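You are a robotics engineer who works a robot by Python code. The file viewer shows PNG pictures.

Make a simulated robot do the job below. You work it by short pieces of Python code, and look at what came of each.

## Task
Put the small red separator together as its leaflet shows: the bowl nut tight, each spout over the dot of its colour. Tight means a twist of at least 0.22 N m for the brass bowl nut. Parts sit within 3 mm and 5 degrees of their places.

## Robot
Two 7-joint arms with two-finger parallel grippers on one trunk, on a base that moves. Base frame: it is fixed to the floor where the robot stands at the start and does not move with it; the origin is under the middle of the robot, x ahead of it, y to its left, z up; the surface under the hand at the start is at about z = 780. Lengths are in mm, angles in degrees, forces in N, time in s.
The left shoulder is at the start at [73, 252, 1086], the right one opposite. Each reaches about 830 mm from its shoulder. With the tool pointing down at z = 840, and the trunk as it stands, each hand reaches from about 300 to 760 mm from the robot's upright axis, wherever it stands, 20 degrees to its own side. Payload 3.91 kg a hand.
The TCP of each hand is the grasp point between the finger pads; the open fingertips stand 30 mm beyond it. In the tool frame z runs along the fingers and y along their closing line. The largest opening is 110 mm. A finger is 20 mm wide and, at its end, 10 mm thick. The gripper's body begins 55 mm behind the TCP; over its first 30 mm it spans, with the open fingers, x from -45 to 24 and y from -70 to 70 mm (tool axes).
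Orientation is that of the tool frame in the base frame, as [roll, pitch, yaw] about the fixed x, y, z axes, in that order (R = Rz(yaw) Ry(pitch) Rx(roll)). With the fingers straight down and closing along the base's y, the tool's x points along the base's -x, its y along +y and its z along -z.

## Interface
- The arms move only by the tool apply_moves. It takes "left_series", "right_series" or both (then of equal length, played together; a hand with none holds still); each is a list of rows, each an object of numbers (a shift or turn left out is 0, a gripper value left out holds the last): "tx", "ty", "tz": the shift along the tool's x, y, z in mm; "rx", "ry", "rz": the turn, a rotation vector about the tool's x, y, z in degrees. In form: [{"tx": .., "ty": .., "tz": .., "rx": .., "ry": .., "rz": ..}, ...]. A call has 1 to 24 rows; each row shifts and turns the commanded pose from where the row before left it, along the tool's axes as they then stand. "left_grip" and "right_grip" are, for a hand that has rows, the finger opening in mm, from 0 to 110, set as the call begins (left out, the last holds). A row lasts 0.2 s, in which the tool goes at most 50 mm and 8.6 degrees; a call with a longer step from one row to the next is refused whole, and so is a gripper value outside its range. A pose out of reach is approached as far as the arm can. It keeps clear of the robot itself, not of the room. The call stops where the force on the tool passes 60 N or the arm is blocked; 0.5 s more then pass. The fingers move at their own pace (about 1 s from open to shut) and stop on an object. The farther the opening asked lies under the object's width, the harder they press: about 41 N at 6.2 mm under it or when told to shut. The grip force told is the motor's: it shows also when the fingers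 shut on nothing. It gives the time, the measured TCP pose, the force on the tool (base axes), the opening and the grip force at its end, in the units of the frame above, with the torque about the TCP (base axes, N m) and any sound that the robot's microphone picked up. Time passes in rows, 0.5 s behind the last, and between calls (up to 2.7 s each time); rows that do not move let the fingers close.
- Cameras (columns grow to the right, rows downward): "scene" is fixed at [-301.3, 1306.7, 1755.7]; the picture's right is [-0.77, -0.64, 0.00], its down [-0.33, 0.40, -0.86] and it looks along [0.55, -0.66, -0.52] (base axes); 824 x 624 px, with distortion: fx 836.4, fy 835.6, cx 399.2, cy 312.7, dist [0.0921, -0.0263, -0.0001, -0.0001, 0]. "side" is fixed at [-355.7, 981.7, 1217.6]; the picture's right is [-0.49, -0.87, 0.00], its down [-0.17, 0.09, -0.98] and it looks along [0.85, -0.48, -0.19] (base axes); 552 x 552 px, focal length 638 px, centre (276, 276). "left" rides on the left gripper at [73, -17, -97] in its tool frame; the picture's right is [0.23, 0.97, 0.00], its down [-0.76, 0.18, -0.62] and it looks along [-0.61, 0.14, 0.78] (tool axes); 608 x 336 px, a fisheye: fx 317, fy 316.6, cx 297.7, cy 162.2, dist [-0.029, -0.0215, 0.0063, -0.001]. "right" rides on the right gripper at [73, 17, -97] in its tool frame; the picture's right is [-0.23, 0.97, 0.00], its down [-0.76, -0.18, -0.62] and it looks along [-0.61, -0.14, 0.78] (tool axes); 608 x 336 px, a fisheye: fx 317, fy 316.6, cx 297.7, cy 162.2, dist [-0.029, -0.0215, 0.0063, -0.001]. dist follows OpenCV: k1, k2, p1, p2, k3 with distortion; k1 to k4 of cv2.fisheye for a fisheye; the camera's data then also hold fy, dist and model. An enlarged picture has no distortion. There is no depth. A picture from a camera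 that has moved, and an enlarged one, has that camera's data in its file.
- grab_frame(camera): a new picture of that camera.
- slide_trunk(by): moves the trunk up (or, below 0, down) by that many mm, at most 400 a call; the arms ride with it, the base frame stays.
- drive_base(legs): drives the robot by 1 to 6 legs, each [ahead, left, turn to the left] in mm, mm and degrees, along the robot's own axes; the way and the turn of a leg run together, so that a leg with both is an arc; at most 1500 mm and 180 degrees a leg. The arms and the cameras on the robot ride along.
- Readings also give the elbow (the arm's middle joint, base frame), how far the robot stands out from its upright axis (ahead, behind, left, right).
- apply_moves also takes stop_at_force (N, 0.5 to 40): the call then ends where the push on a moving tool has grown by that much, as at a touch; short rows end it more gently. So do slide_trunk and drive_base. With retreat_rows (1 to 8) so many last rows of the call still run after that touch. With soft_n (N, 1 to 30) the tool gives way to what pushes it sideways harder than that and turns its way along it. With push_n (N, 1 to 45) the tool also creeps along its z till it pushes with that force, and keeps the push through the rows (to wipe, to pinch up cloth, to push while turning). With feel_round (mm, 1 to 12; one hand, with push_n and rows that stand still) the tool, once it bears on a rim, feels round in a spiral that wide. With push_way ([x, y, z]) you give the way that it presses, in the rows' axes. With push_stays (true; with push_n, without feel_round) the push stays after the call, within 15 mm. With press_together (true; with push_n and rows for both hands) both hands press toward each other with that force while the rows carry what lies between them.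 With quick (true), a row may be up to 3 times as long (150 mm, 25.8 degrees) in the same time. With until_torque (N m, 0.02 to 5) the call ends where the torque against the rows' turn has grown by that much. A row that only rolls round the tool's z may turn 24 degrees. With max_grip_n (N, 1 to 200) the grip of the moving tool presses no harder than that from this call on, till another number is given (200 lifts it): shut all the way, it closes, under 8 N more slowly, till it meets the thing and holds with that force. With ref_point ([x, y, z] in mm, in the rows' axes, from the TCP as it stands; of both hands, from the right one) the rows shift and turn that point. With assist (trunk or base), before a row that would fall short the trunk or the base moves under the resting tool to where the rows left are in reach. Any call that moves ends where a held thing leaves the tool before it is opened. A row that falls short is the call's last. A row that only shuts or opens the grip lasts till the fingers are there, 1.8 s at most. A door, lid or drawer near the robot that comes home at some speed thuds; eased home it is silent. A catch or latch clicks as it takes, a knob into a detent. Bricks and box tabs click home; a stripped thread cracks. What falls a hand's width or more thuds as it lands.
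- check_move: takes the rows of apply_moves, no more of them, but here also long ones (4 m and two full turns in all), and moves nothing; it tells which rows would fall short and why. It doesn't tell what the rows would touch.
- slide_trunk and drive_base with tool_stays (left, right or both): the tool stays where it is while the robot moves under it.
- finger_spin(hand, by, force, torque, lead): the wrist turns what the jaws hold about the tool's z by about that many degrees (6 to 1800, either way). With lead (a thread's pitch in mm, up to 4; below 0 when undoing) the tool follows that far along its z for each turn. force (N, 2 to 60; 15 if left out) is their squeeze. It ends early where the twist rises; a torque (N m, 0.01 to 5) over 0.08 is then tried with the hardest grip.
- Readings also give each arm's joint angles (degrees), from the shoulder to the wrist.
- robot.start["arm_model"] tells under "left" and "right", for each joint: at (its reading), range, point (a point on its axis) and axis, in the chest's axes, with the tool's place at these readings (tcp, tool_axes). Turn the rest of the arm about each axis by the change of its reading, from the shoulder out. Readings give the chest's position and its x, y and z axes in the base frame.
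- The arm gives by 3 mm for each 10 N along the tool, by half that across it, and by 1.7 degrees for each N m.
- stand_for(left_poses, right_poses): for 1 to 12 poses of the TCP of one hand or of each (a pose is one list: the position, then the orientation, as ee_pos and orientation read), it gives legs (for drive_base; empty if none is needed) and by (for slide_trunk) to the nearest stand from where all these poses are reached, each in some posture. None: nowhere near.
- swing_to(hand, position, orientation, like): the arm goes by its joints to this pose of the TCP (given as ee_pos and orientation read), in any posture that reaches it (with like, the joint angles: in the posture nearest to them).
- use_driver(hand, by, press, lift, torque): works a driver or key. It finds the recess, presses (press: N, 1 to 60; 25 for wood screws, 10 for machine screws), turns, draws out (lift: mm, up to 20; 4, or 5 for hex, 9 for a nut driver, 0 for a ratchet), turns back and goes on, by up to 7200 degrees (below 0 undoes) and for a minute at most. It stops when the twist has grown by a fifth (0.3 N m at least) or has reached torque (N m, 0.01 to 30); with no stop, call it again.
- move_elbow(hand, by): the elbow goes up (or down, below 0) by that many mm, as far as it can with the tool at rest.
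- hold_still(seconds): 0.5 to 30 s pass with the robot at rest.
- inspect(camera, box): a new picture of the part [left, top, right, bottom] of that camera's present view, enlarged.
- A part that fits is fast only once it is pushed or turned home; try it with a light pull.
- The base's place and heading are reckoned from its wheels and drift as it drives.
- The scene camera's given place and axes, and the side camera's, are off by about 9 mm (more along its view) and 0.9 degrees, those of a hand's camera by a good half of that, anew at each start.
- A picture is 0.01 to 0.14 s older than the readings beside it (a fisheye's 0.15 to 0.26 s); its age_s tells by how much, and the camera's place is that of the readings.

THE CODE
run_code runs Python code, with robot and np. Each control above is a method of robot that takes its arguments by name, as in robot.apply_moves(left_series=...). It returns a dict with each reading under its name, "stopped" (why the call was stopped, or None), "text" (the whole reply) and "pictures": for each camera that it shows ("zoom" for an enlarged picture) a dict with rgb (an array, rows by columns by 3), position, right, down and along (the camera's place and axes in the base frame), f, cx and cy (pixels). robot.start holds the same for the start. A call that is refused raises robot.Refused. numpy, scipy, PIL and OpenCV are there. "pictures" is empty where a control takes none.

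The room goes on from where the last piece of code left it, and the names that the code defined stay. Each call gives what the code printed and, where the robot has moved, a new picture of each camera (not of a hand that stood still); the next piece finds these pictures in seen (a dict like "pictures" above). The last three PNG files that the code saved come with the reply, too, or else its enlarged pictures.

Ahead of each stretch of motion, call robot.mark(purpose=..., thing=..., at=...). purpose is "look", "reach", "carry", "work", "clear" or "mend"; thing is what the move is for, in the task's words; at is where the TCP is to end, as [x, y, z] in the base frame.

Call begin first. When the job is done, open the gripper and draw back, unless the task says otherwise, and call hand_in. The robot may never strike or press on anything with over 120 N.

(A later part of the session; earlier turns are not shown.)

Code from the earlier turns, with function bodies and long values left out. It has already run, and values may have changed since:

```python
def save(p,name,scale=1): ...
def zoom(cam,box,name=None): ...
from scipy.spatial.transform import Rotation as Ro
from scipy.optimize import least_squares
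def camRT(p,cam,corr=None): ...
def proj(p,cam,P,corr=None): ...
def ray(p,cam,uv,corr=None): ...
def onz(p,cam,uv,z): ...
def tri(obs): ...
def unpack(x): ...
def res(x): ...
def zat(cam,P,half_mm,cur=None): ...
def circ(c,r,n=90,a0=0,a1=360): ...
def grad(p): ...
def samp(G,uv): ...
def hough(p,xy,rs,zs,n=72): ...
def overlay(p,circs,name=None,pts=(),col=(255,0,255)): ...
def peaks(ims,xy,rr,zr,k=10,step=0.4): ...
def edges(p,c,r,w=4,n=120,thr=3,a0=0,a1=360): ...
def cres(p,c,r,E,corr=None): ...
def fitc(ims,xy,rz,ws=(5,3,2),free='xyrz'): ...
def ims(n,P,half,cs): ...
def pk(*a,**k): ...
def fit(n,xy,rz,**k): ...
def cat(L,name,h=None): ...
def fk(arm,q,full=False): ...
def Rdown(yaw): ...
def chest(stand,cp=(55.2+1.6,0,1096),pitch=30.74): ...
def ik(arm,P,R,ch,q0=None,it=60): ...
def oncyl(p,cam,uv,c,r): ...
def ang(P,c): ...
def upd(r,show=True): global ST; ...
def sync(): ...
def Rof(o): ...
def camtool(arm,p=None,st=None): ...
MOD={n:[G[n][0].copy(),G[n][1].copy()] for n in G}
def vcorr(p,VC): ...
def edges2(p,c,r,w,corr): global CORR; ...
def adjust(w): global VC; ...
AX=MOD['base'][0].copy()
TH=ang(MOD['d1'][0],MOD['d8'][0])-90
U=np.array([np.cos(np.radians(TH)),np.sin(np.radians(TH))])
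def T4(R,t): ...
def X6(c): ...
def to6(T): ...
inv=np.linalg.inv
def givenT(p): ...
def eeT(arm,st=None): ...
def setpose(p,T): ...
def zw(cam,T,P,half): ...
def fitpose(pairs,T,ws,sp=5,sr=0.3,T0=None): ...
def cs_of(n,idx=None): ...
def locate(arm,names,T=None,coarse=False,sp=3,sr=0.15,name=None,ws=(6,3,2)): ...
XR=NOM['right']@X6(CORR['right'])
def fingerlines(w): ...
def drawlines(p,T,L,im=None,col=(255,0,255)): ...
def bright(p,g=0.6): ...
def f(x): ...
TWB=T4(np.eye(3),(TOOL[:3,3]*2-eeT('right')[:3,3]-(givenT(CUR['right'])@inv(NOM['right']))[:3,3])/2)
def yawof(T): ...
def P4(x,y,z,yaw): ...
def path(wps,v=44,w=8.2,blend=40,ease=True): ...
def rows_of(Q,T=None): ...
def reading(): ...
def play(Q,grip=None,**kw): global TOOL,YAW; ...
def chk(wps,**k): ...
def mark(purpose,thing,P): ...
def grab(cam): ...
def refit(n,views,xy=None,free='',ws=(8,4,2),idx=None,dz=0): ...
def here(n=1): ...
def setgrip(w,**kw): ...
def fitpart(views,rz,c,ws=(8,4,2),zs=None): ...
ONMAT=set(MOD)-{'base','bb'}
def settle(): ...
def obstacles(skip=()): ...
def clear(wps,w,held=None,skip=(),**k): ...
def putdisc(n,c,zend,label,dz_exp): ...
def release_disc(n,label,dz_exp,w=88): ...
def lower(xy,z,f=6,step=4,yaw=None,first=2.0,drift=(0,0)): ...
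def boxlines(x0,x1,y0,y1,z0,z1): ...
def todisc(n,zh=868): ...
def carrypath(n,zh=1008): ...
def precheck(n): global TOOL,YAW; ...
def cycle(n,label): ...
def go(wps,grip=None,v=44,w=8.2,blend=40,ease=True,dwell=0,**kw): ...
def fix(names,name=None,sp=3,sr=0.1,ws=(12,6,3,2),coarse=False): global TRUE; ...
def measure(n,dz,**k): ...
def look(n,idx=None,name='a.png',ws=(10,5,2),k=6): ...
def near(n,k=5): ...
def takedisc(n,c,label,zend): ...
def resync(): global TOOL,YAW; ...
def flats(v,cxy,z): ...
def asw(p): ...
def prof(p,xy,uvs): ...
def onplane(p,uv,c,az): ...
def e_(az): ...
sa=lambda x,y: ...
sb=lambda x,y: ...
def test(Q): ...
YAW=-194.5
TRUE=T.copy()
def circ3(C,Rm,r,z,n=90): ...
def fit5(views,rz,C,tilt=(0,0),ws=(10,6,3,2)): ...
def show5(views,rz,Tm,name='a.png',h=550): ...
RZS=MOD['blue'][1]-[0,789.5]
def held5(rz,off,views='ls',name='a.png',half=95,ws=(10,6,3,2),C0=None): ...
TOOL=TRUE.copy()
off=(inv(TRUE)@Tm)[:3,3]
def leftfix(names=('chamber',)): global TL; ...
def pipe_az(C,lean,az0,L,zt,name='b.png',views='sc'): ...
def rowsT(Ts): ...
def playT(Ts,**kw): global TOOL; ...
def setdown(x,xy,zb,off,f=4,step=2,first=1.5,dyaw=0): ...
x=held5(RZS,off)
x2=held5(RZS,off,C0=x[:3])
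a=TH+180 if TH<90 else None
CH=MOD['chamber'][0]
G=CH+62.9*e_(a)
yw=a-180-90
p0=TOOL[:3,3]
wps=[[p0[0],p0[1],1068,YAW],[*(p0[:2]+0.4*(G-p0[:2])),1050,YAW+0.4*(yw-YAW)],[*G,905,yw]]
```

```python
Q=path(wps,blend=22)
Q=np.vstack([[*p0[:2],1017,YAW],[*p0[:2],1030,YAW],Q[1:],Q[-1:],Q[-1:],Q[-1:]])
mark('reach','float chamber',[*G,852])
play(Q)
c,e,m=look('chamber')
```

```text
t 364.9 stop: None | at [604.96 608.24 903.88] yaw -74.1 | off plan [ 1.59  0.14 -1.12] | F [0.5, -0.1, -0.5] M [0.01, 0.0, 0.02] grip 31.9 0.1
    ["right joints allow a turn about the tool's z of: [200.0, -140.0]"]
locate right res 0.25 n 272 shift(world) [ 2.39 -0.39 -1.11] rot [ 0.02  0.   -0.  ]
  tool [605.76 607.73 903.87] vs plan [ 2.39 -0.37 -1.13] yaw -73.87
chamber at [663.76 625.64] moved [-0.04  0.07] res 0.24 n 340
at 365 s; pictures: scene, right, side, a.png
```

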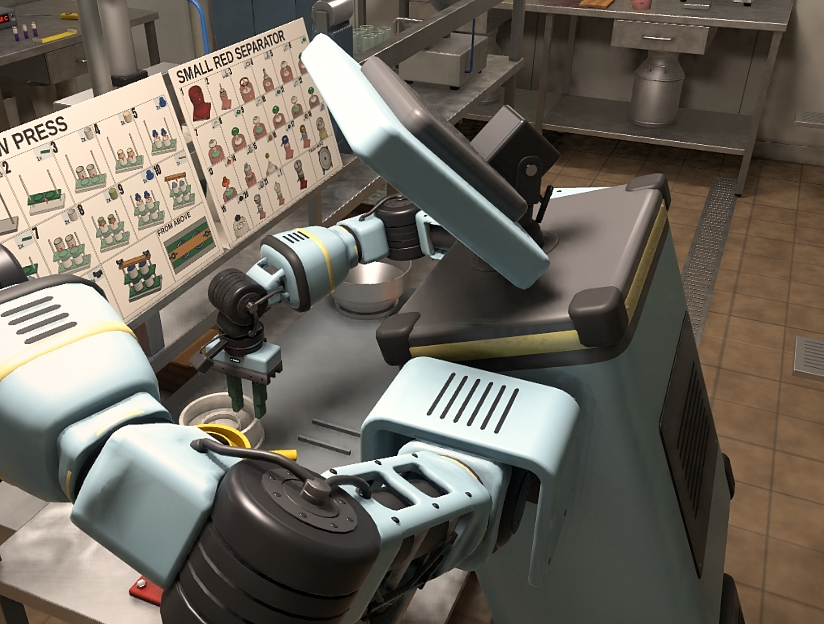

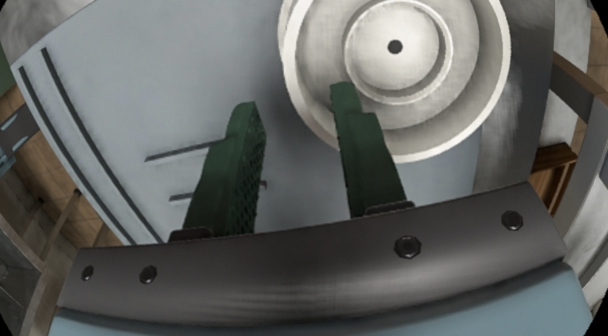

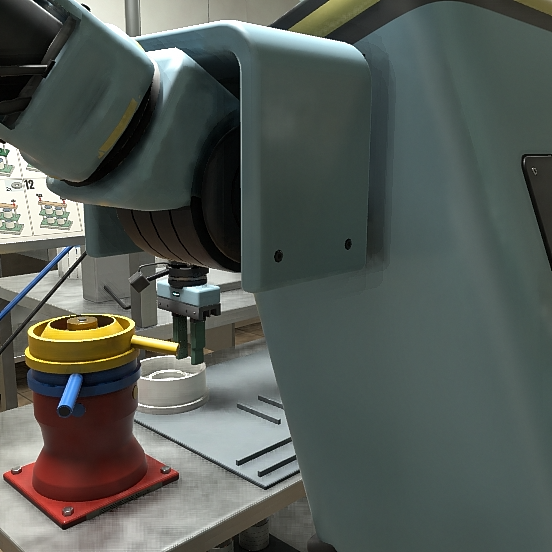

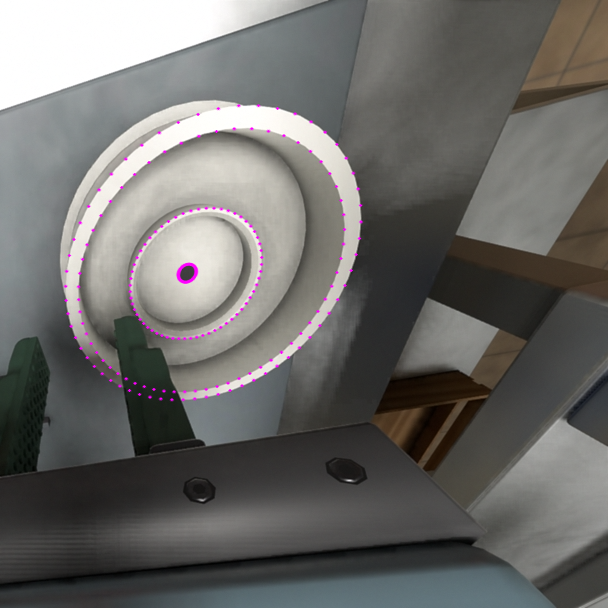

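```python
v=zw('right',TRUE@XR,[*c,830],75)
for nm,r,z0 in [('floor@wall',59.8,818),('ring in top',30,831.3),('ring in bottom',30,818),('ring out bottom',33,818)]:
    for w in (8,4,2):
        E=edges(v,[*c,z0],r,w,n=120,thr=3)
        if len(E)<8: break
        s=least_squares(lambda y:cres(v,np.array([*c,y[0]]),r,E),[z0],loss='cauchy',f_scale=0.8); z0=s.x[0]
    print(nm,r,round(z0,2),len(E),np.median(np.abs(s.fun)))
overlay(v,[([*c,817.6],59.8),([*c,817.6],30),([*c,831.3],30)],'a.png')
from PIL import Image
Image.fromarray(v['rgb']).save('b.png')
```

```text
floor@wall 59.8 817.72 68 0.2940906941538378
ring in top 30 827.3 78 0.5254724255187548
ring in bottom 30 816.59 87 0.5490147764767059
ring out bottom 33 817.73 50 0.2346936220694411
at 365 s; pictures: a.png, b.png
```

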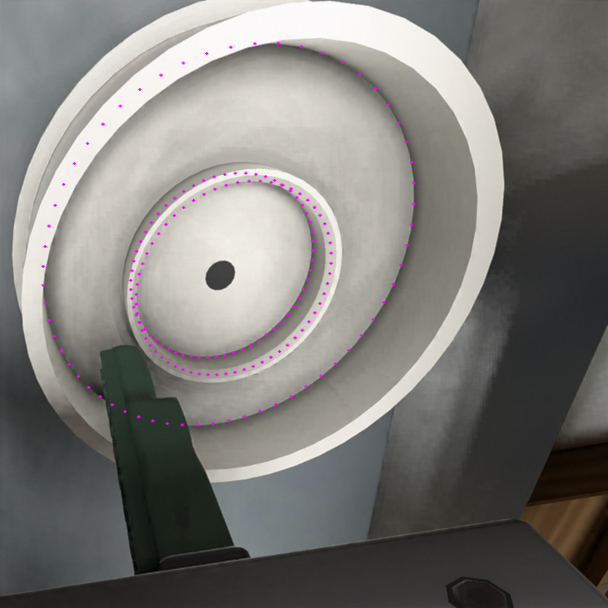

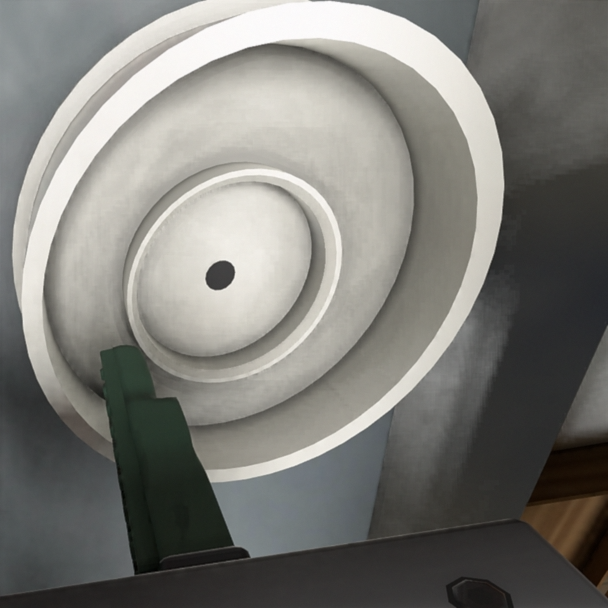

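```python
G=c+62.5*e_(a)
go([[*G,890,yw],[*G,852,yw]],grip=22,v=16,blend=8,dwell=3)
fix(['chamber'])
print('chamber in tool',(inv(TRUE)@[*c,789.5,1])[:3])
```

```text
t 366.8 stop: None | at [602.36 610.04 852.88] yaw -74.1 | off plan [-1.36  1.76  0.88] | F [0.8, -0.8, 0.4] M [0.03, 0.04, 0.01] grip 22.3 0.1
    ["right joints allow a turn about the tool's z of: [230.0, -140.0]"]
locate right res 0.27 n 237 shift(world) [ 0.26 -0.11  0.75] rot [ 0. -0. -0.]
  tool [603.97 608.17 852.74] vs plan [ 0.25 -0.11  0.74] yaw -73.87
chamber in tool [ 0.17 62.29 63.24]
at 367 s; pictures: scene, right, side, 882_zoom.png
```

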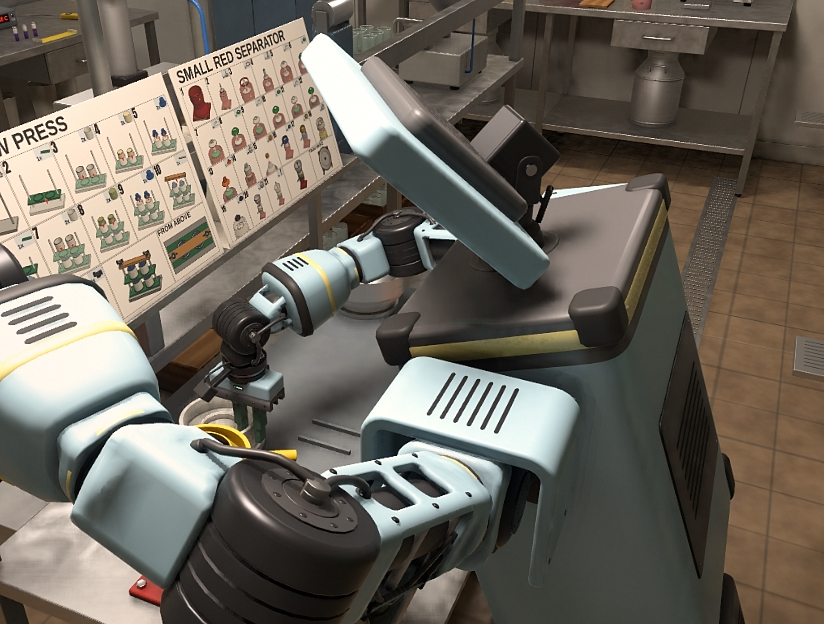

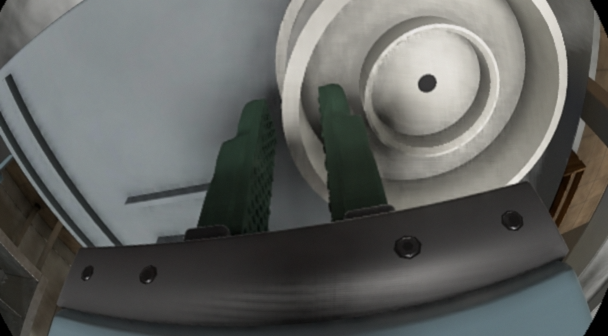

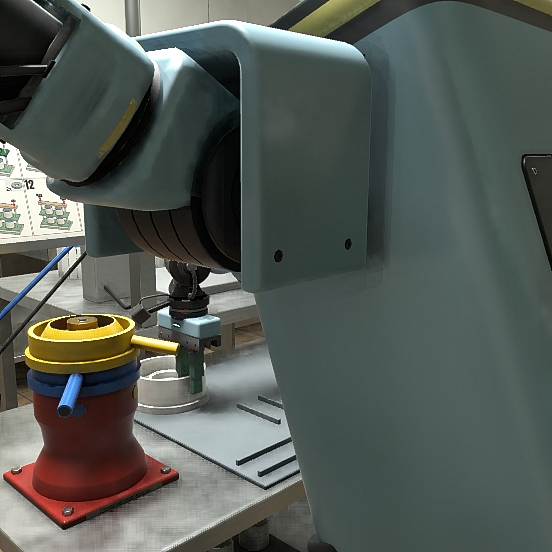

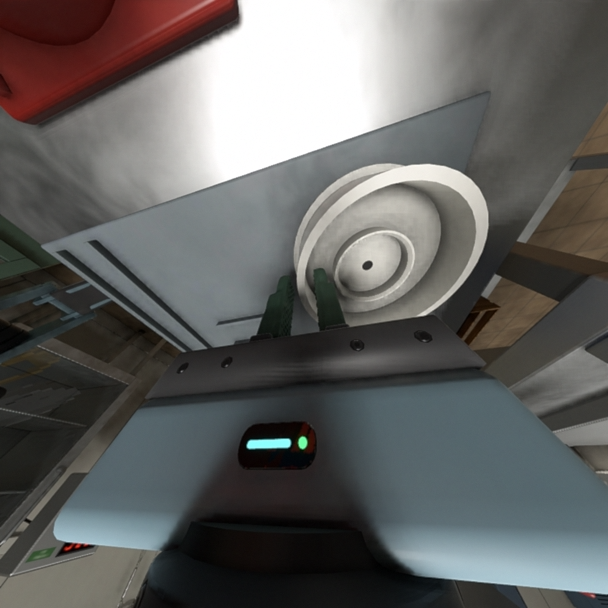

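```python
setgrip(0,max_grip_n=200); settle()
fix(['chamber'])
off=(inv(TRUE)@[*c,789.5,1])[:3]; print(off)
RZC=MOD['chamber'][1]-[0,789.5]
p0=TOOL[:3,3].copy(); D=AX-(TOOL[:3,:3]@off)[:2]
zt=1022+off[2]
wps=[[*p0[:2],p0[2]+45,YAW],[*(p0[:2]+0.43*(D-p0[:2])),zt+4,YAW],[*D,zt,YAW]]
clear(wps,6,held=(off[0],off[1],72,off[2]),skip=('chamber',),blend=30); chk(wps,blend=30)
Q=path(wps,blend=30); print(np.round(Q,1)); print([ (round(float((q[:2]-AX)@U+664+62.5+72)),round(float(q[2]-off[2]+58))) for q in Q])
```

```text
t 367.6 stop: None grip 6.3 40.9 F [-0.1, -0.2, 0.2] M [-0.03, -0.01, -0.07]
locate right res 0.29 n 231 shift(world) [ 0.1  -0.21 -0.12] rot [ 0. -0. -0.]
  tool [604.05 607.96 852.61] vs plan [ 0.09 -0.21 -0.13] yaw -73.87
[ 0.4  62.27 63.11]
rows 12 clearance {'sep': 14.1}
every row is in reach
[[ 604.   608.   869.8  -73.9]
 [ 599.9  611.7  901.5  -73.9]
 [ 584.7  625.2  939.3  -73.9]
 [ 567.8  640.4  975.8  -73.9]
 [ 550.8  655.6 1012.4  -73.9]
 [ 533.9  670.7 1048.9  -73.9]
 [ 513.7  688.8 1081.7  -73.9]
 [ 482.5  716.7 1088.   -73.9]
 [ 450.5  745.4 1086.9  -73.9]
 [ 423.2  769.8 1086.   -73.9]
 [ 405.6  785.6 1085.4  -73.9]
 [ 397.6  792.8 1085.1  -73.9]]
[(883, 865), (880, 896), (869, 934), (857, 971), (845, 1007), (833, 1044), (819, 1077), (797, 1083), (774, 1082), (754, 1081), (742, 1080), (736, 1080)]
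at 368 s; pictures: scene, right, side, 887_zoom.png
```

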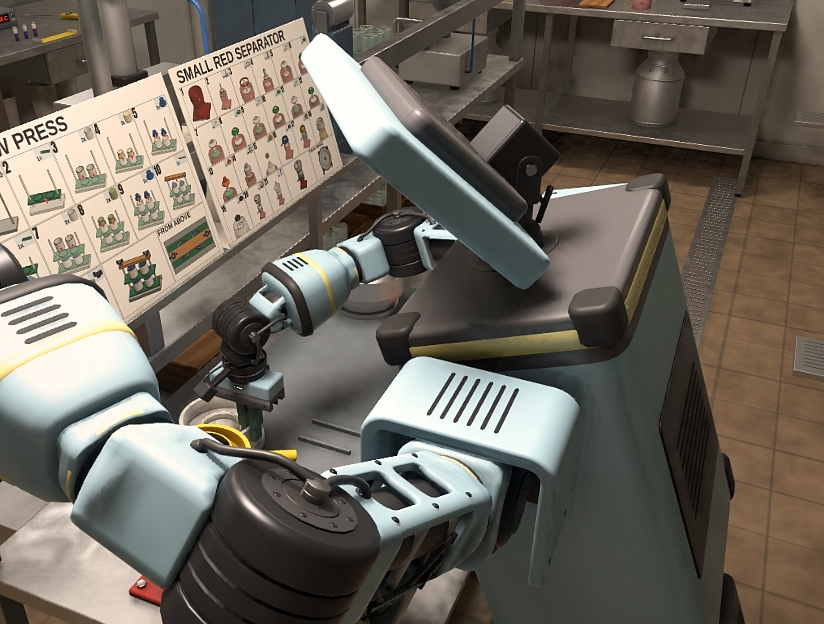

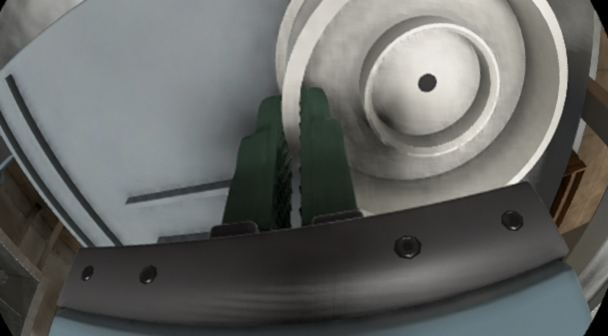

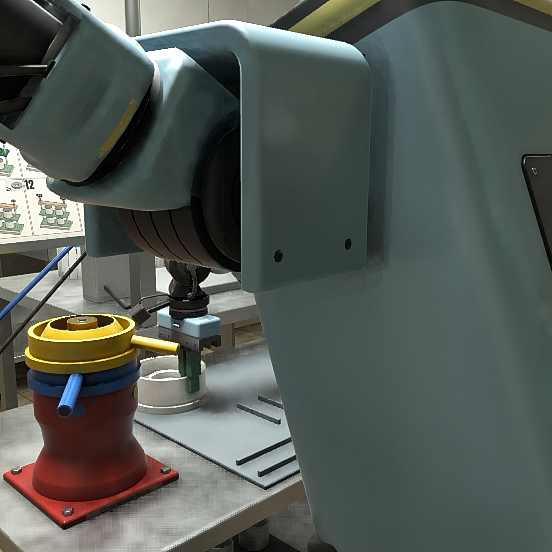

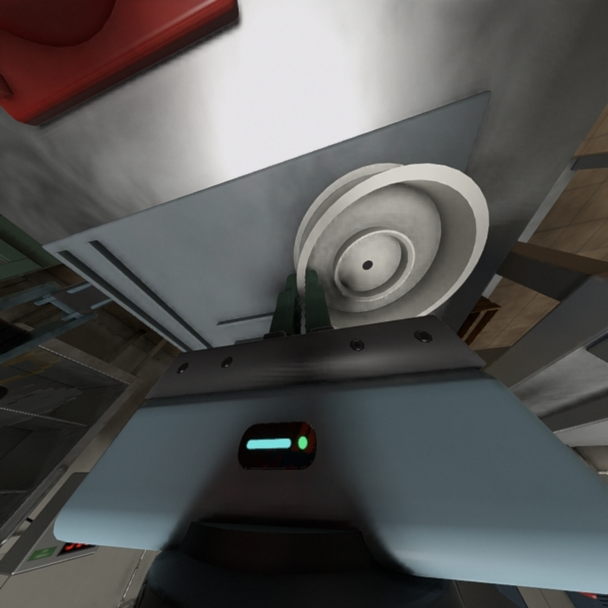

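```python
mark('carry','float chamber',[*D,988.4+off[2]])
go(wps,blend=30,dwell=3)
ONMAT.discard('chamber')
grab('left'); grab('side')
RZC2=np.vstack([RZC,[[71.2,11.8]]])
x=held5(RZC2,off)
```

```text
t 371.2 stop: None | at [ 396.56  793.84 1086.58] yaw -74.0 | off plan [-1.02  1.08  1.47] | F [0.0, -0.3, -2.2] M [-0.03, 0.12, 0.01] grip 6.2 41.6
    ["right joints allow a turn about the tool's z of: [170.0, -170.0]"]
off axis [-0.45 -1.33] bottom 1022.38 lean [-0.09  0.23] res 0.27 n 728
at 371 s; pictures: scene, right, side, a.png
```

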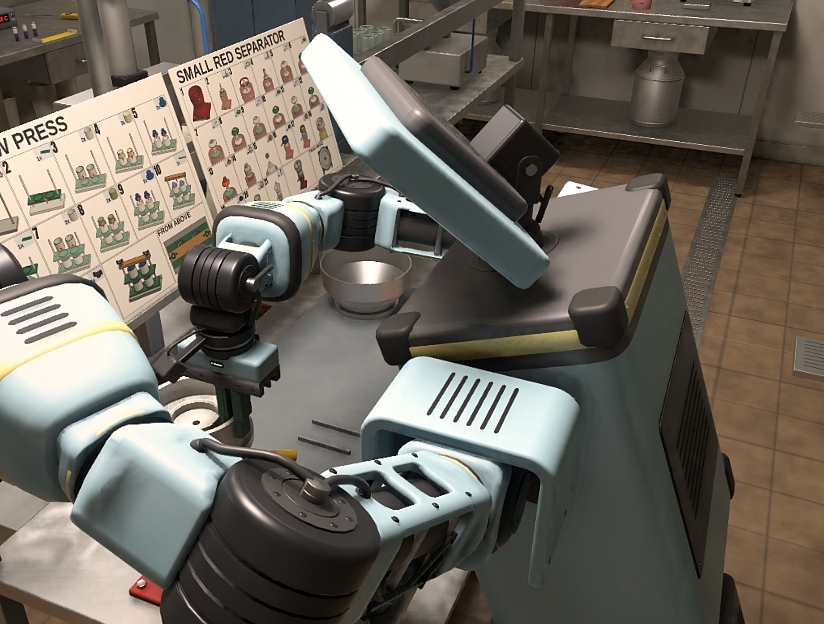

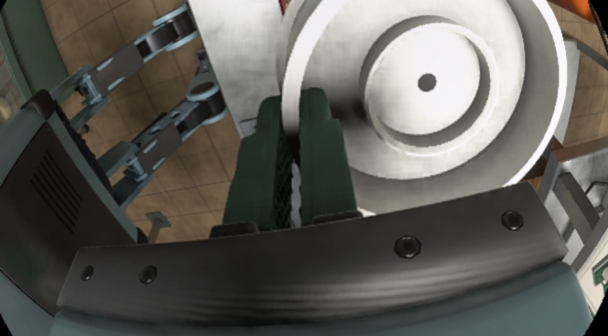

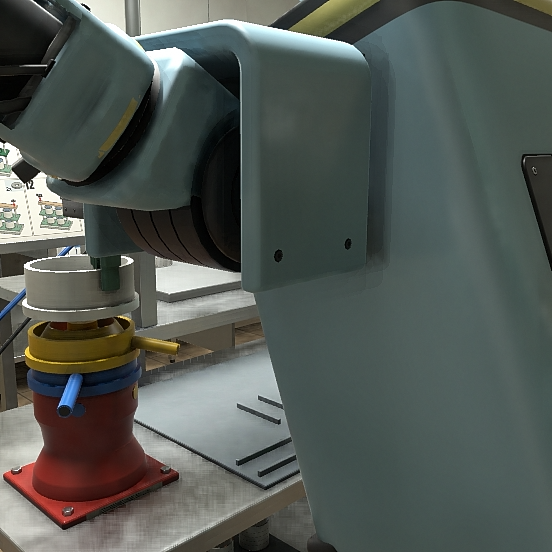

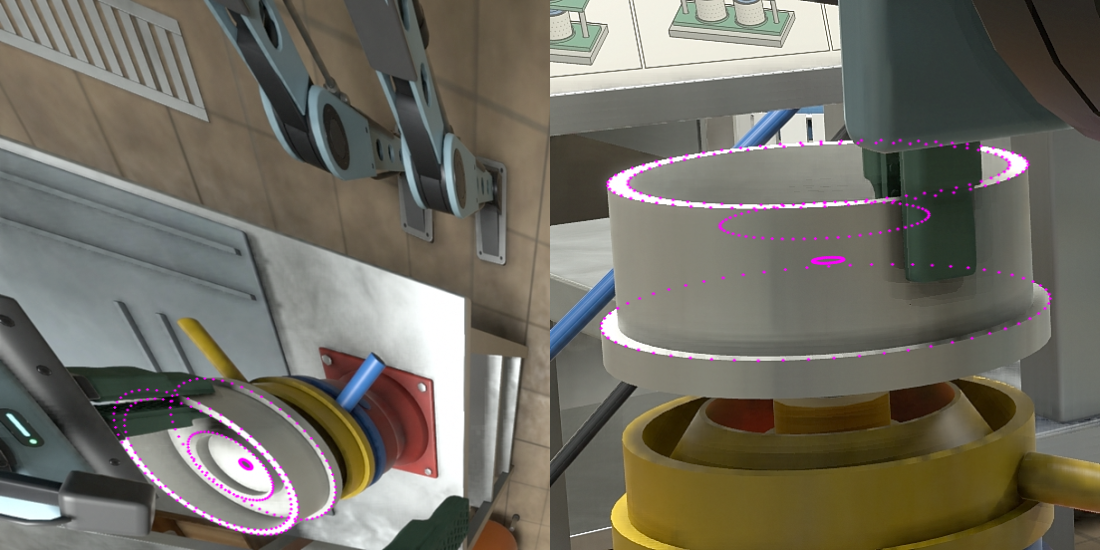

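```python
def setdown2(x,xy,zs,off,f=4,dyaw=0):
    TOOL[:3,3]=x[:3]-TOOL[:3,:3]@off
    Rc=Ro.from_euler('z',dyaw,degrees=True).as_matrix()@Ro.from_rotvec(np.radians([x[3],x[4],0])).as_matrix().T
    R=Rc@TOOL[:3,:3]
    return playT([T4(R,np.r_[xy,z]-R@off) for z in zs],stop_at_force=f)
zs=[1019,1014,1009,1004,1000,997,994.5,992.5,991,989.5,988,986.5]
setdown2(x,AX+[-0.05,-0.05],zs,off,f=4)
settle(); grab('left'); grab('side')
x=held5(RZC2,off)
```

```text
t 374.3 stop: stopped in row 12 (right hand): the force on the tool changed by as much as was asked; the commanded pose now lies on the row's line, as far along as the tool got | at [ 397.66  794.34 1051.18] off plan [0.39 1.72 1.84] | F [0.3, -0.1, -1.4] M [-0.01, 0.08, 0.0] grip 6.1 41.8
off axis [-0.65 -0.18] bottom 988.66 lean [ 0.17 -0.02] res 0.25 n 682
at 375 s; pictures: scene, right, side, a.png
```

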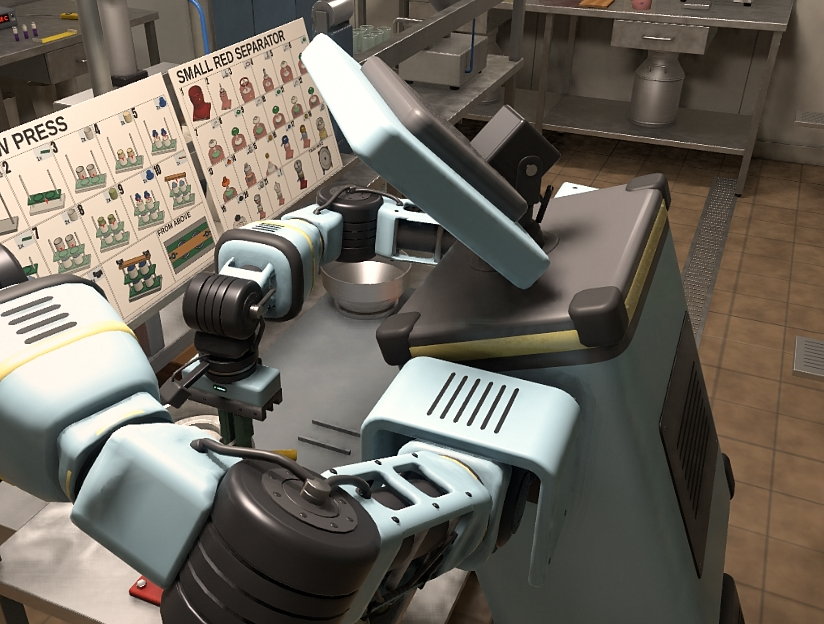

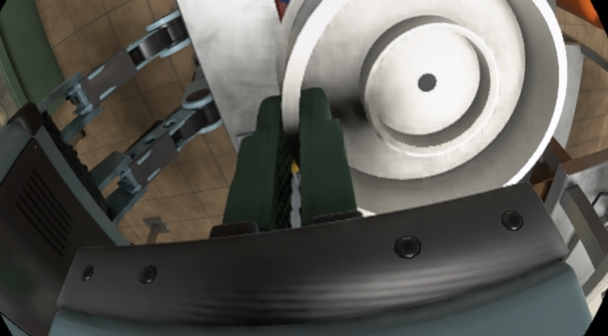

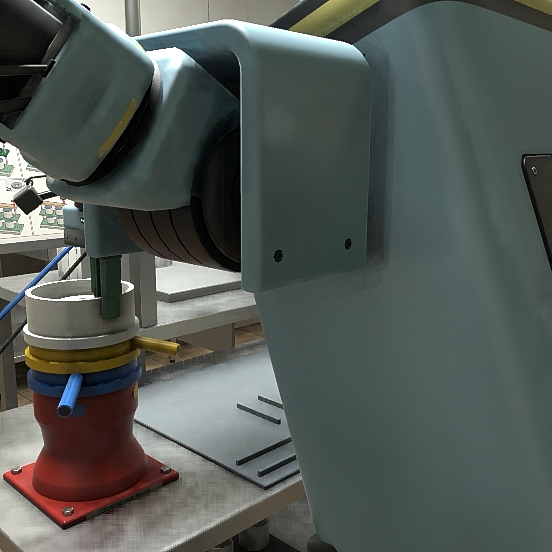

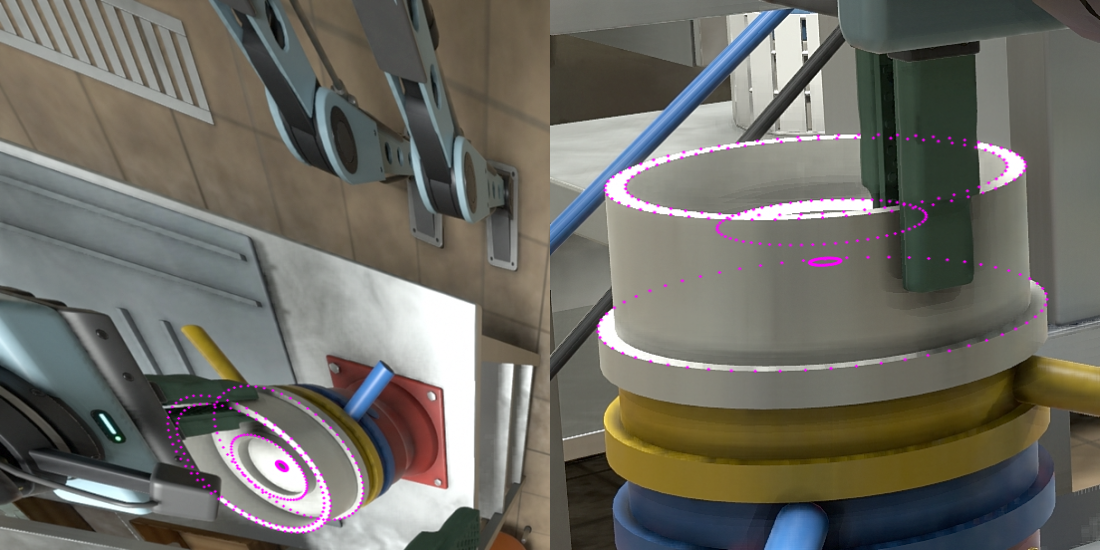

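```python
mark('clear','float chamber',[TOOL[0,3],TOOL[1,3],1095])
setgrip(22); settle(); grab('left'); grab('side')
x2=held5(RZC2,off,C0=x[:3]); CHS=x2.copy()
TOOL[:3,3]=x[:3]-TOOL[:3,:3]@off
MOD['chamberS']=[x2[:2].copy(),RZC+[0,x2[2]]]
STACK=[(72,1000.6),(66,1046.5)]
FL=MOD['float'][0]; p0=TOOL[:3,3].copy()
for yw in(-74,-90,-105,-120):
    wps=[[*p0[:2],1098,YAW],[*(p0[:2]+0.2*(FL-p0[:2])),1085,YAW+0.2*(yw-YAW)],[*(p0[:2]+0.85*(FL-p0[:2])),955,YAW+0.9*(yw-YAW)],[*FL,882,yw]]
    print(yw); clear(wps+[[*FL,832,yw]],30,skip=('float','sep'),blend=22); chk(wps+[[*FL,832,yw]],blend=22)
```

```text
t 375.4 stop: None grip 22.0 0.1 F [-0.8, -0.6, -0.2] M [0.01, 0.02, 0.04]
off axis [-0.39 -0.1 ] bottom 988.51 lean [-0.02 -0.02] res 0.26 n 709
-74
rows 24 clearance {'tank': 16.1}
every row is in reach
-90
rows 24 clearance {'tank': 18.8}
every row is in reach
-105
rows 24 clearance {'tank': 19.0}
every row is in reach
-120
rows 24 clearance {'tank': 19.0}
every row is in reach
at 376 s; pictures: scene, right, side, a.png
```

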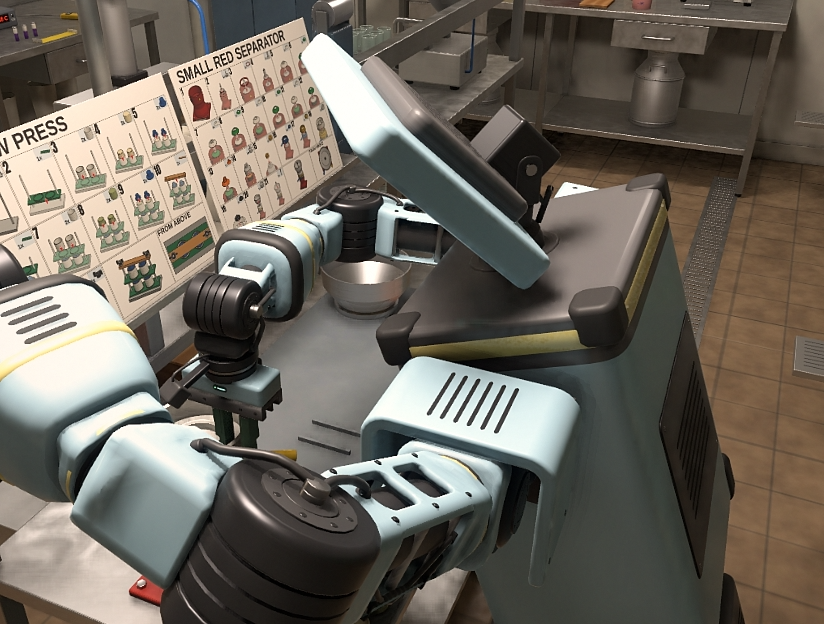

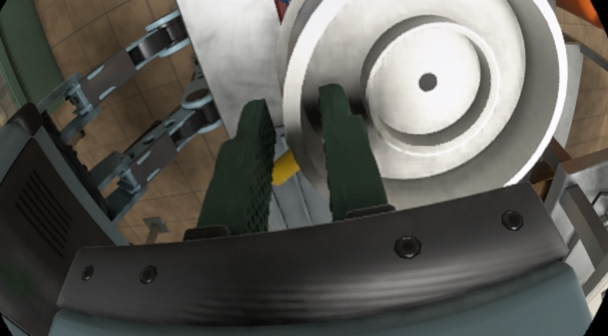

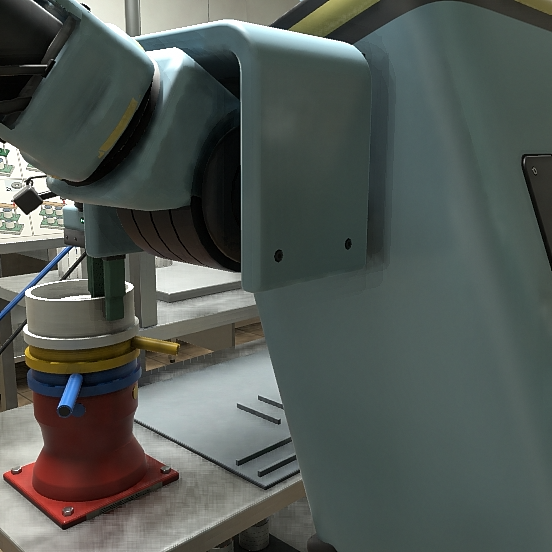

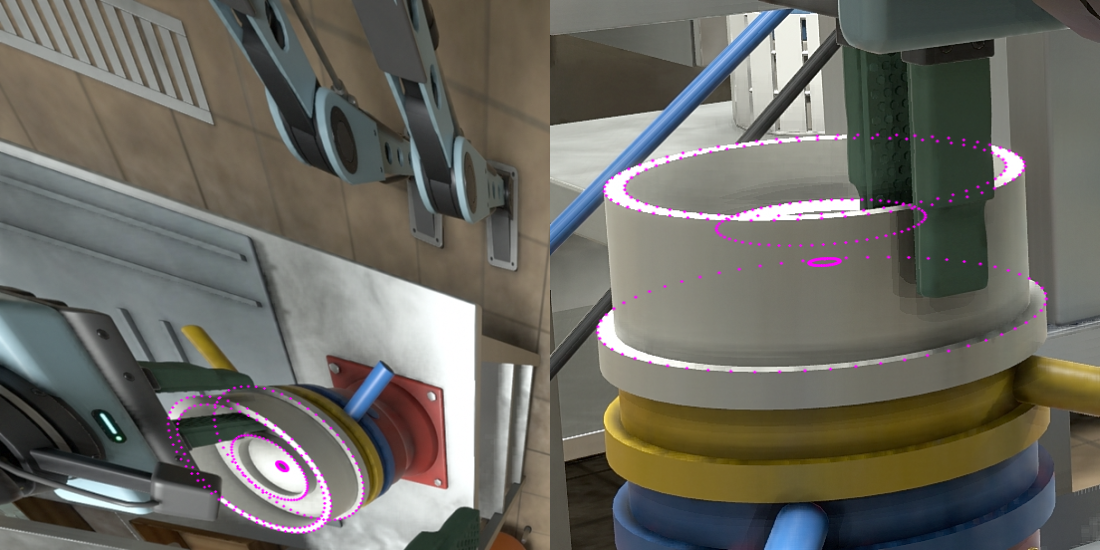

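```python
yw=-84
wps=[[*p0[:2],1098,YAW],[*(p0[:2]+0.2*(FL-p0[:2])),1085,YAW+0.2*(yw-YAW)],[*(p0[:2]+0.86*(FL-p0[:2])),958,YAW+0.9*(yw-YAW)],[*FL,880,yw]]
clear(wps,30,skip=('float',),blend=20)
print(np.round(path(wps,blend=20),0)[:4])
mark('reach','float',[*FL,832])
go(wps,grip=28,blend=20,dwell=3)
c,e,m=look('float')
```

```text
rows 23 clearance {'sep': -25.0}
[[ 397.  792. 1069.  -74.]
 [ 400.  781. 1096.  -74.]
 [ 414.  740. 1094.  -75.]
 [ 427.  699. 1090.  -75.]]
t 381.0 stop: None | at [651.36   6.34 876.98] yaw -83.9 | off plan [ 0.01  3.82 -3.02] | F [0.0, -0.2, 0.1] M [0.02, 0.01, 0.0] grip 28.1 0.0
    ["right joints allow a turn about the tool's z of: [270.0, -70.0]"]
locate right res 0.38 n 21 shift(world) [ 2.05  0.88 -0.2 ] rot [0.   0.01 0.  ]
  tool [653.41   3.41 879.79] vs plan [ 2.06  0.89 -0.21] yaw -84.00
float at [651.15   2.54] moved [-0.2   0.02] res 0.60 n 36
at 381 s; pictures: scene, right, side, a.png
```

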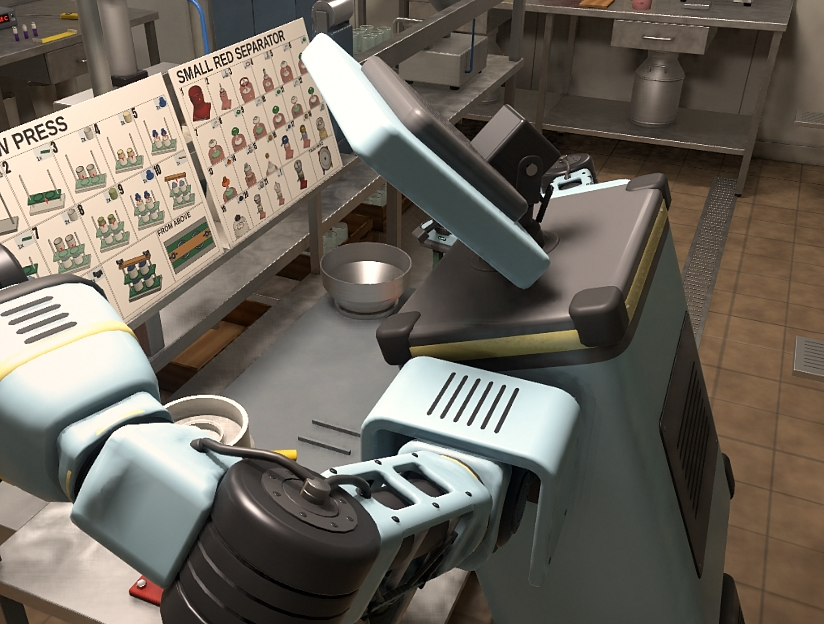

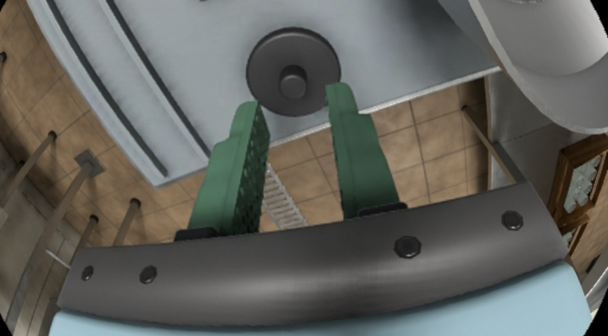

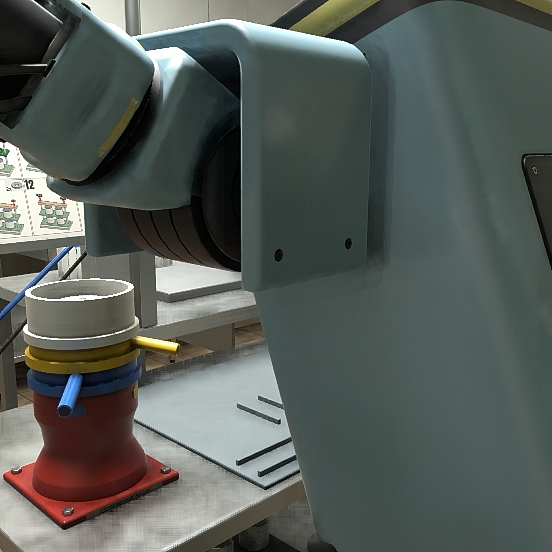

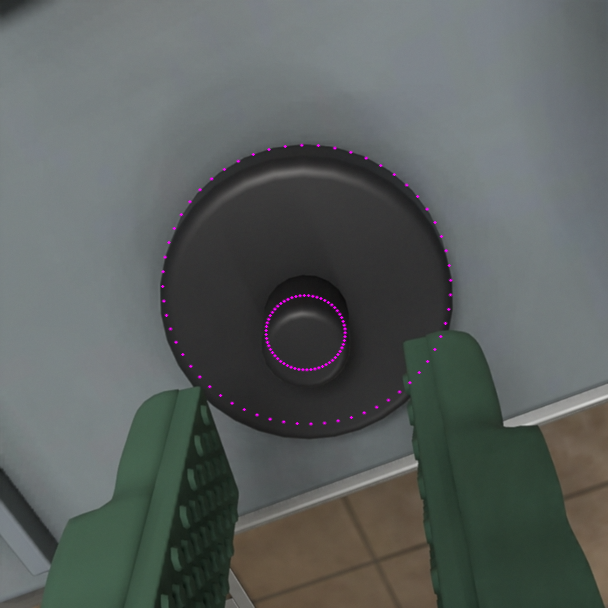

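```python
A=TWB@eeT('right'); print(np.round(A,3))
vz=setpose(zoom('right',[150,0,608,200]),A@XR)
overlay(bright(vz,0.7),[([*MOD['tank'][0],z],r) for r,z in MOD['tank'][1]]+[([*MOD['tank'][0],802],71.3),([*MOD['tank'][0],789.5],71.3)]+[([*MOD['float'][0],z],r) for r,z in MOD['float'][1]],'a.png')
```

```text
[[ -0.1    0.99   0.   651.55]
 [  0.99   0.1    0.     6.14]
 [  0.     0.    -1.   876.98]
 [  0.     0.     0.     1.  ]]
at 381 s; pictures: a.png
```

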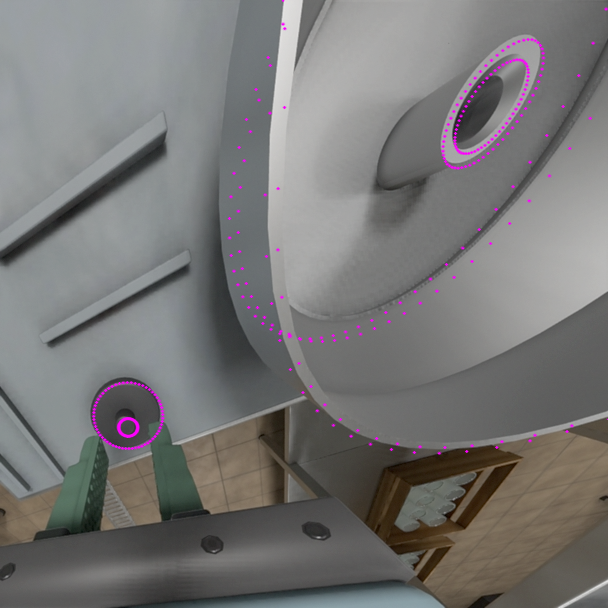

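```python
A=T4(Rdown(-84),(TWB@eeT('right'))[:3,3]+[1,-2,0])
vb=zw('right',A@XR,[*MOD['tank'][0],828],30)
print(vb is None)
vz2=setpose(zoom('right',[440,0,608,140]),A@XR)
Tn,e,n=fitpose([(vz,cs_of('tank')),(vz2,cs_of('tank'))],A@XR,(8,5,3,2),3,0.1,A@XR)
print((Tn@inv(XR))[:3,3],e,n)
TRUE=Tn@inv(XR)
vf=zw('right',Tn,[*MOD['float'][0],803],36)
cat([overlay(setpose(vz2,Tn),cs_of('tank')),bright(vf,0.5)['rgb']],'a.png',h=608)
```

```text
True
[651.05   3.98 877.29] 0.8078565065384722 87
at 381 s; pictures: a.png
```

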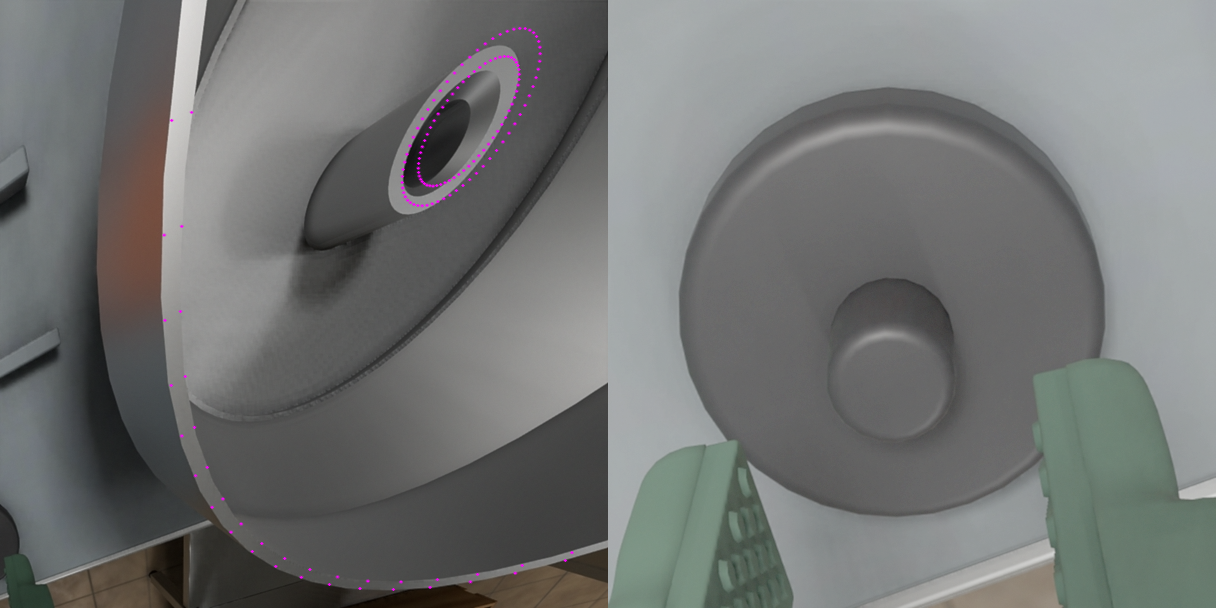

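```python
TRUE=T4(Rdown(-84),[651.6,4.5,877.1])
vf=zw('right',TRUE@XR,[*MOD['float'][0],803],36); vfb=bright(vf,0.5); vfb['cam']=vf['cam']
for k in('gx','gy','g'): vfb.pop(k,None)
def arcfit(p,c,r,z,a0,a1,free,ws=(14,7,3)):
    y=np.array([c[0],c[1],r,z],float)
    for w in ws:
        E=edges(p,[y[0],y[1],y[3]],y[2],w,n=60,thr=1,a0=a0,a1=a1)
        def f(q):
            yy=y.copy(); yy[free]=q; return cres(p,np.array([yy[0],yy[1],yy[3]]),yy[2],E)
        s=least_squares(f,y[free],loss='cauchy',f_scale=1.0); y[free]=s.x
    return y,float(np.median(np.abs(s.fun))),len(E)
yb,e,n=arcfit(vf,[650,6],28,789.5,96-65,96+65,[0,1,2],ws=(30,14,7,3)); print('bottom',yb,e,n)
ys,e,n=arcfit(vf,yb[:2],7.2,803,96-60,96+60,[2,3],ws=(20,10,4)); print('stem foot',ys,e,n)
yt,e,n=arcfit(vf,yb[:2],7,820,276-70,276+70,[2,3],ws=(20,10,4)); print('stem top',yt,e,n)
yd,e,n=arcfit(vf,yb[:2],27.5,801,276-40,276+40,[3],ws=(20,10,4)); print('disc top',yd,e,n)
overlay(bright(vf,0.5),[([y[0],y[1],y[3]],y[2]) for y in(yb,ys,yt,yd)],'a.png')
```

```text
bottom [650.96  -1.82  31.64 789.5 ] 0.6626153139705033 43
stem foot [650.96  -1.82  12.07 819.21] 1.4714340330793316 38
stem top [650.96  -1.82   4.7  817.5 ] 1.0366618175198425 52
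disc top [650.96  -1.82  27.5  794.97] 1.125431360114753 38
at 381 s; pictures: a.png
```

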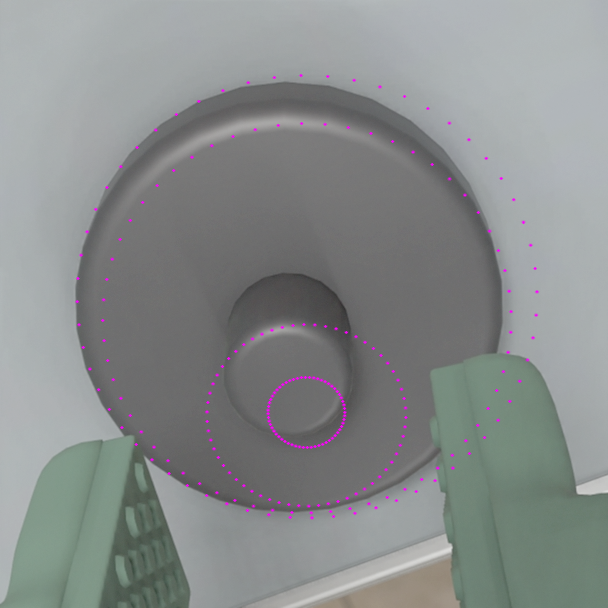

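```python
import cv2
def sil_pts(p,thr=None,seed=None):
    g=cv2.GaussianBlur(p['rgb'].astype(np.float32),(0,0),1.0); L=g.mean(2); green=(g[...,1]-(g[...,0]+g[...,2])/2)>8
    m=((L<thr)&~green).astype(np.uint8); n,lab=cv2.connectedComponents(m); m=(lab==lab[seed[1],seed[0]]).astype(np.uint8)
    cs,_=cv2.findContours(m,cv2.RETR_EXTERNAL,cv2.CHAIN_APPROX_NONE); P=max(cs,key=len)[:,0].astype(float)
    gd=cv2.dilate(green.astype(np.uint8),np.ones((15,15))); return P[gd[P[:,1].astype(int),P[:,0].astype(int)]==0]
def sil_res(p,circs,P):
    uv=np.vstack([proj(p,p['cam'],circ(c,r,90)) for c,r in circs]).astype(np.float32); H=cv2.convexHull(uv)
    return np.array([cv2.pointPolygonTest(H,(float(a),float(b)),True) for a,b in P])
print(vf['rgb'][60,300],vf['rgb'][200,300],vf['rgb'][95,290])
P=sil_pts(vf,thr=80,seed=(300,200))[::4]
def fl_circs(y,z0=789.5,d=2.5):
    cx,cy,R,h=y
    return [([cx,cy,z0],R)]+[([cx,cy,z0+h-d+d*np.sin(t)],R-d+d*np.cos(t)) for t in(0,0.4,0.8,1.2)]
s=least_squares(lambda y:sil_res(vf,fl_circs(y),P),[650,3,28,12],loss='soft_l1',diff_step=None,x_scale=1,jac='3-point',method='trf',max_nfev=50) 
from scipy.optimize import minimize
s=minimize(lambda y:np.mean(np.abs(sil_res(vf,fl_circs(y),P))),[650,3,28,12],method='Nelder-Mead',options=dict(initial_simplex=np.array([650,3,28,12])+np.vstack([np.zeros(4),np.eye(4)*1.5]),xatol=0.02,fatol=0.002))
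yF=s.x; print(yF,s.fun)
Pf=np.array([(289,273),(250,286),(329,286),(233,308),(346,309)],float)
s=least_squares(lambda q:cres(vf,np.array([yF[0],yF[1],q[1]]),q[0],Pf),[7.5,802]); print('foot',s.x,s.fun)
Pt=np.array([(224,370),(354,372),(290,436),(243,416),(335,418)],float)
s2=least_squares(lambda q:cres(vf,np.array([yF[0],yF[1],q[1]]),q[0],Pt),[7.5,818]); print('top',s2.x,s2.fun)
overlay(bright(vf,0.5),fl_circs(yF)[:3]+[([yF[0],yF[1],s.x[1]],s.x[0]),([yF[0],yF[1],s2.x[1]],s2.x[0])],'a.png')
```

```text
[101 107 107] [52 52 52] [40 40 40]
[649.08   1.18  28.19  12.11] 2.980821856692228
foot [  8.03 800.16] [ 0.39  0.24 -0.77  0.41 -0.27]
top [  8.04 813.28] [ 1.12 -1.24 -0.72  1.65 -0.83]
at 381 s; pictures: a.png
```

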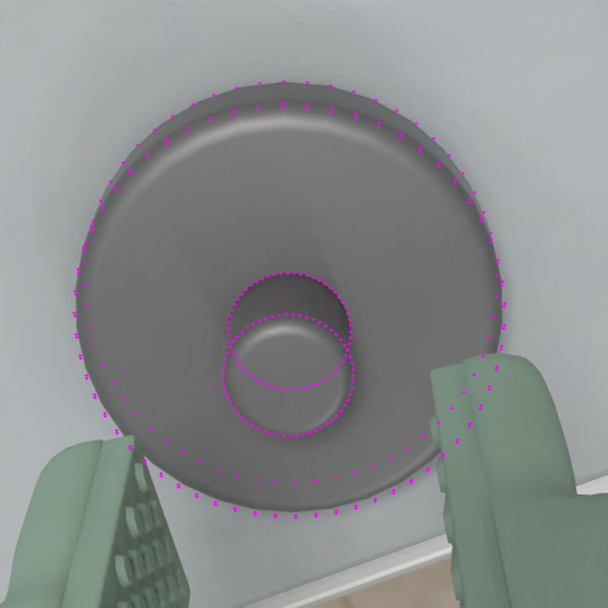

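```python
def silfit(p,fn,y0,P,step=1.0):
    y=np.array(y0,float)
    for k in range(2):
        s=minimize(lambda y:np.mean(np.log1p((sil_res(p,fn(y),P)/1.0)**2)),y,method='Nelder-Mead',options=dict(initial_simplex=y+np.vstack([np.zeros(len(y)),np.eye(len(y))*step]),xatol=0.02,fatol=0.001)); y=s.x; step*=0.4
    return y,float(np.median(np.abs(sil_res(p,fn(y),P))))
yF,e=silfit(vf,fl_circs,yF,P); print(yF,e)
overlay(bright(vf,0.5),fl_circs(yF),'a.png')
TOOL[:3,3]=TRUE[:3,3]
clear([[*yF[:2],865,YAW],[*yF[:2],832,YAW]],28,skip=('float',))
go([[*yF[:2],865,YAW],[*yF[:2],832,YAW]],v=16,blend=8,dwell=3)
grab('right'); vf=zw('right',TOOL@XR,[*yF[:2],803],38); save(bright(vf,0.5),'b.png')
```

```text
[649.08   1.15  28.22  11.74] 0.7252534777773881
rows 3 clearance {'tank': 19.5}
t 383.3 stop: None | at [649.56   2.44 832.98] yaw -84.0 | off plan [0.48 1.28 0.98] | F [0.9, 0.5, 0.5] M [0.0, 0.02, -0.01] grip 28.1 0.1
    ["right joints allow a turn about the tool's z of: [270.0, -70.0]"]
at 383 s; pictures: scene, right, side, a.png, b.png
```

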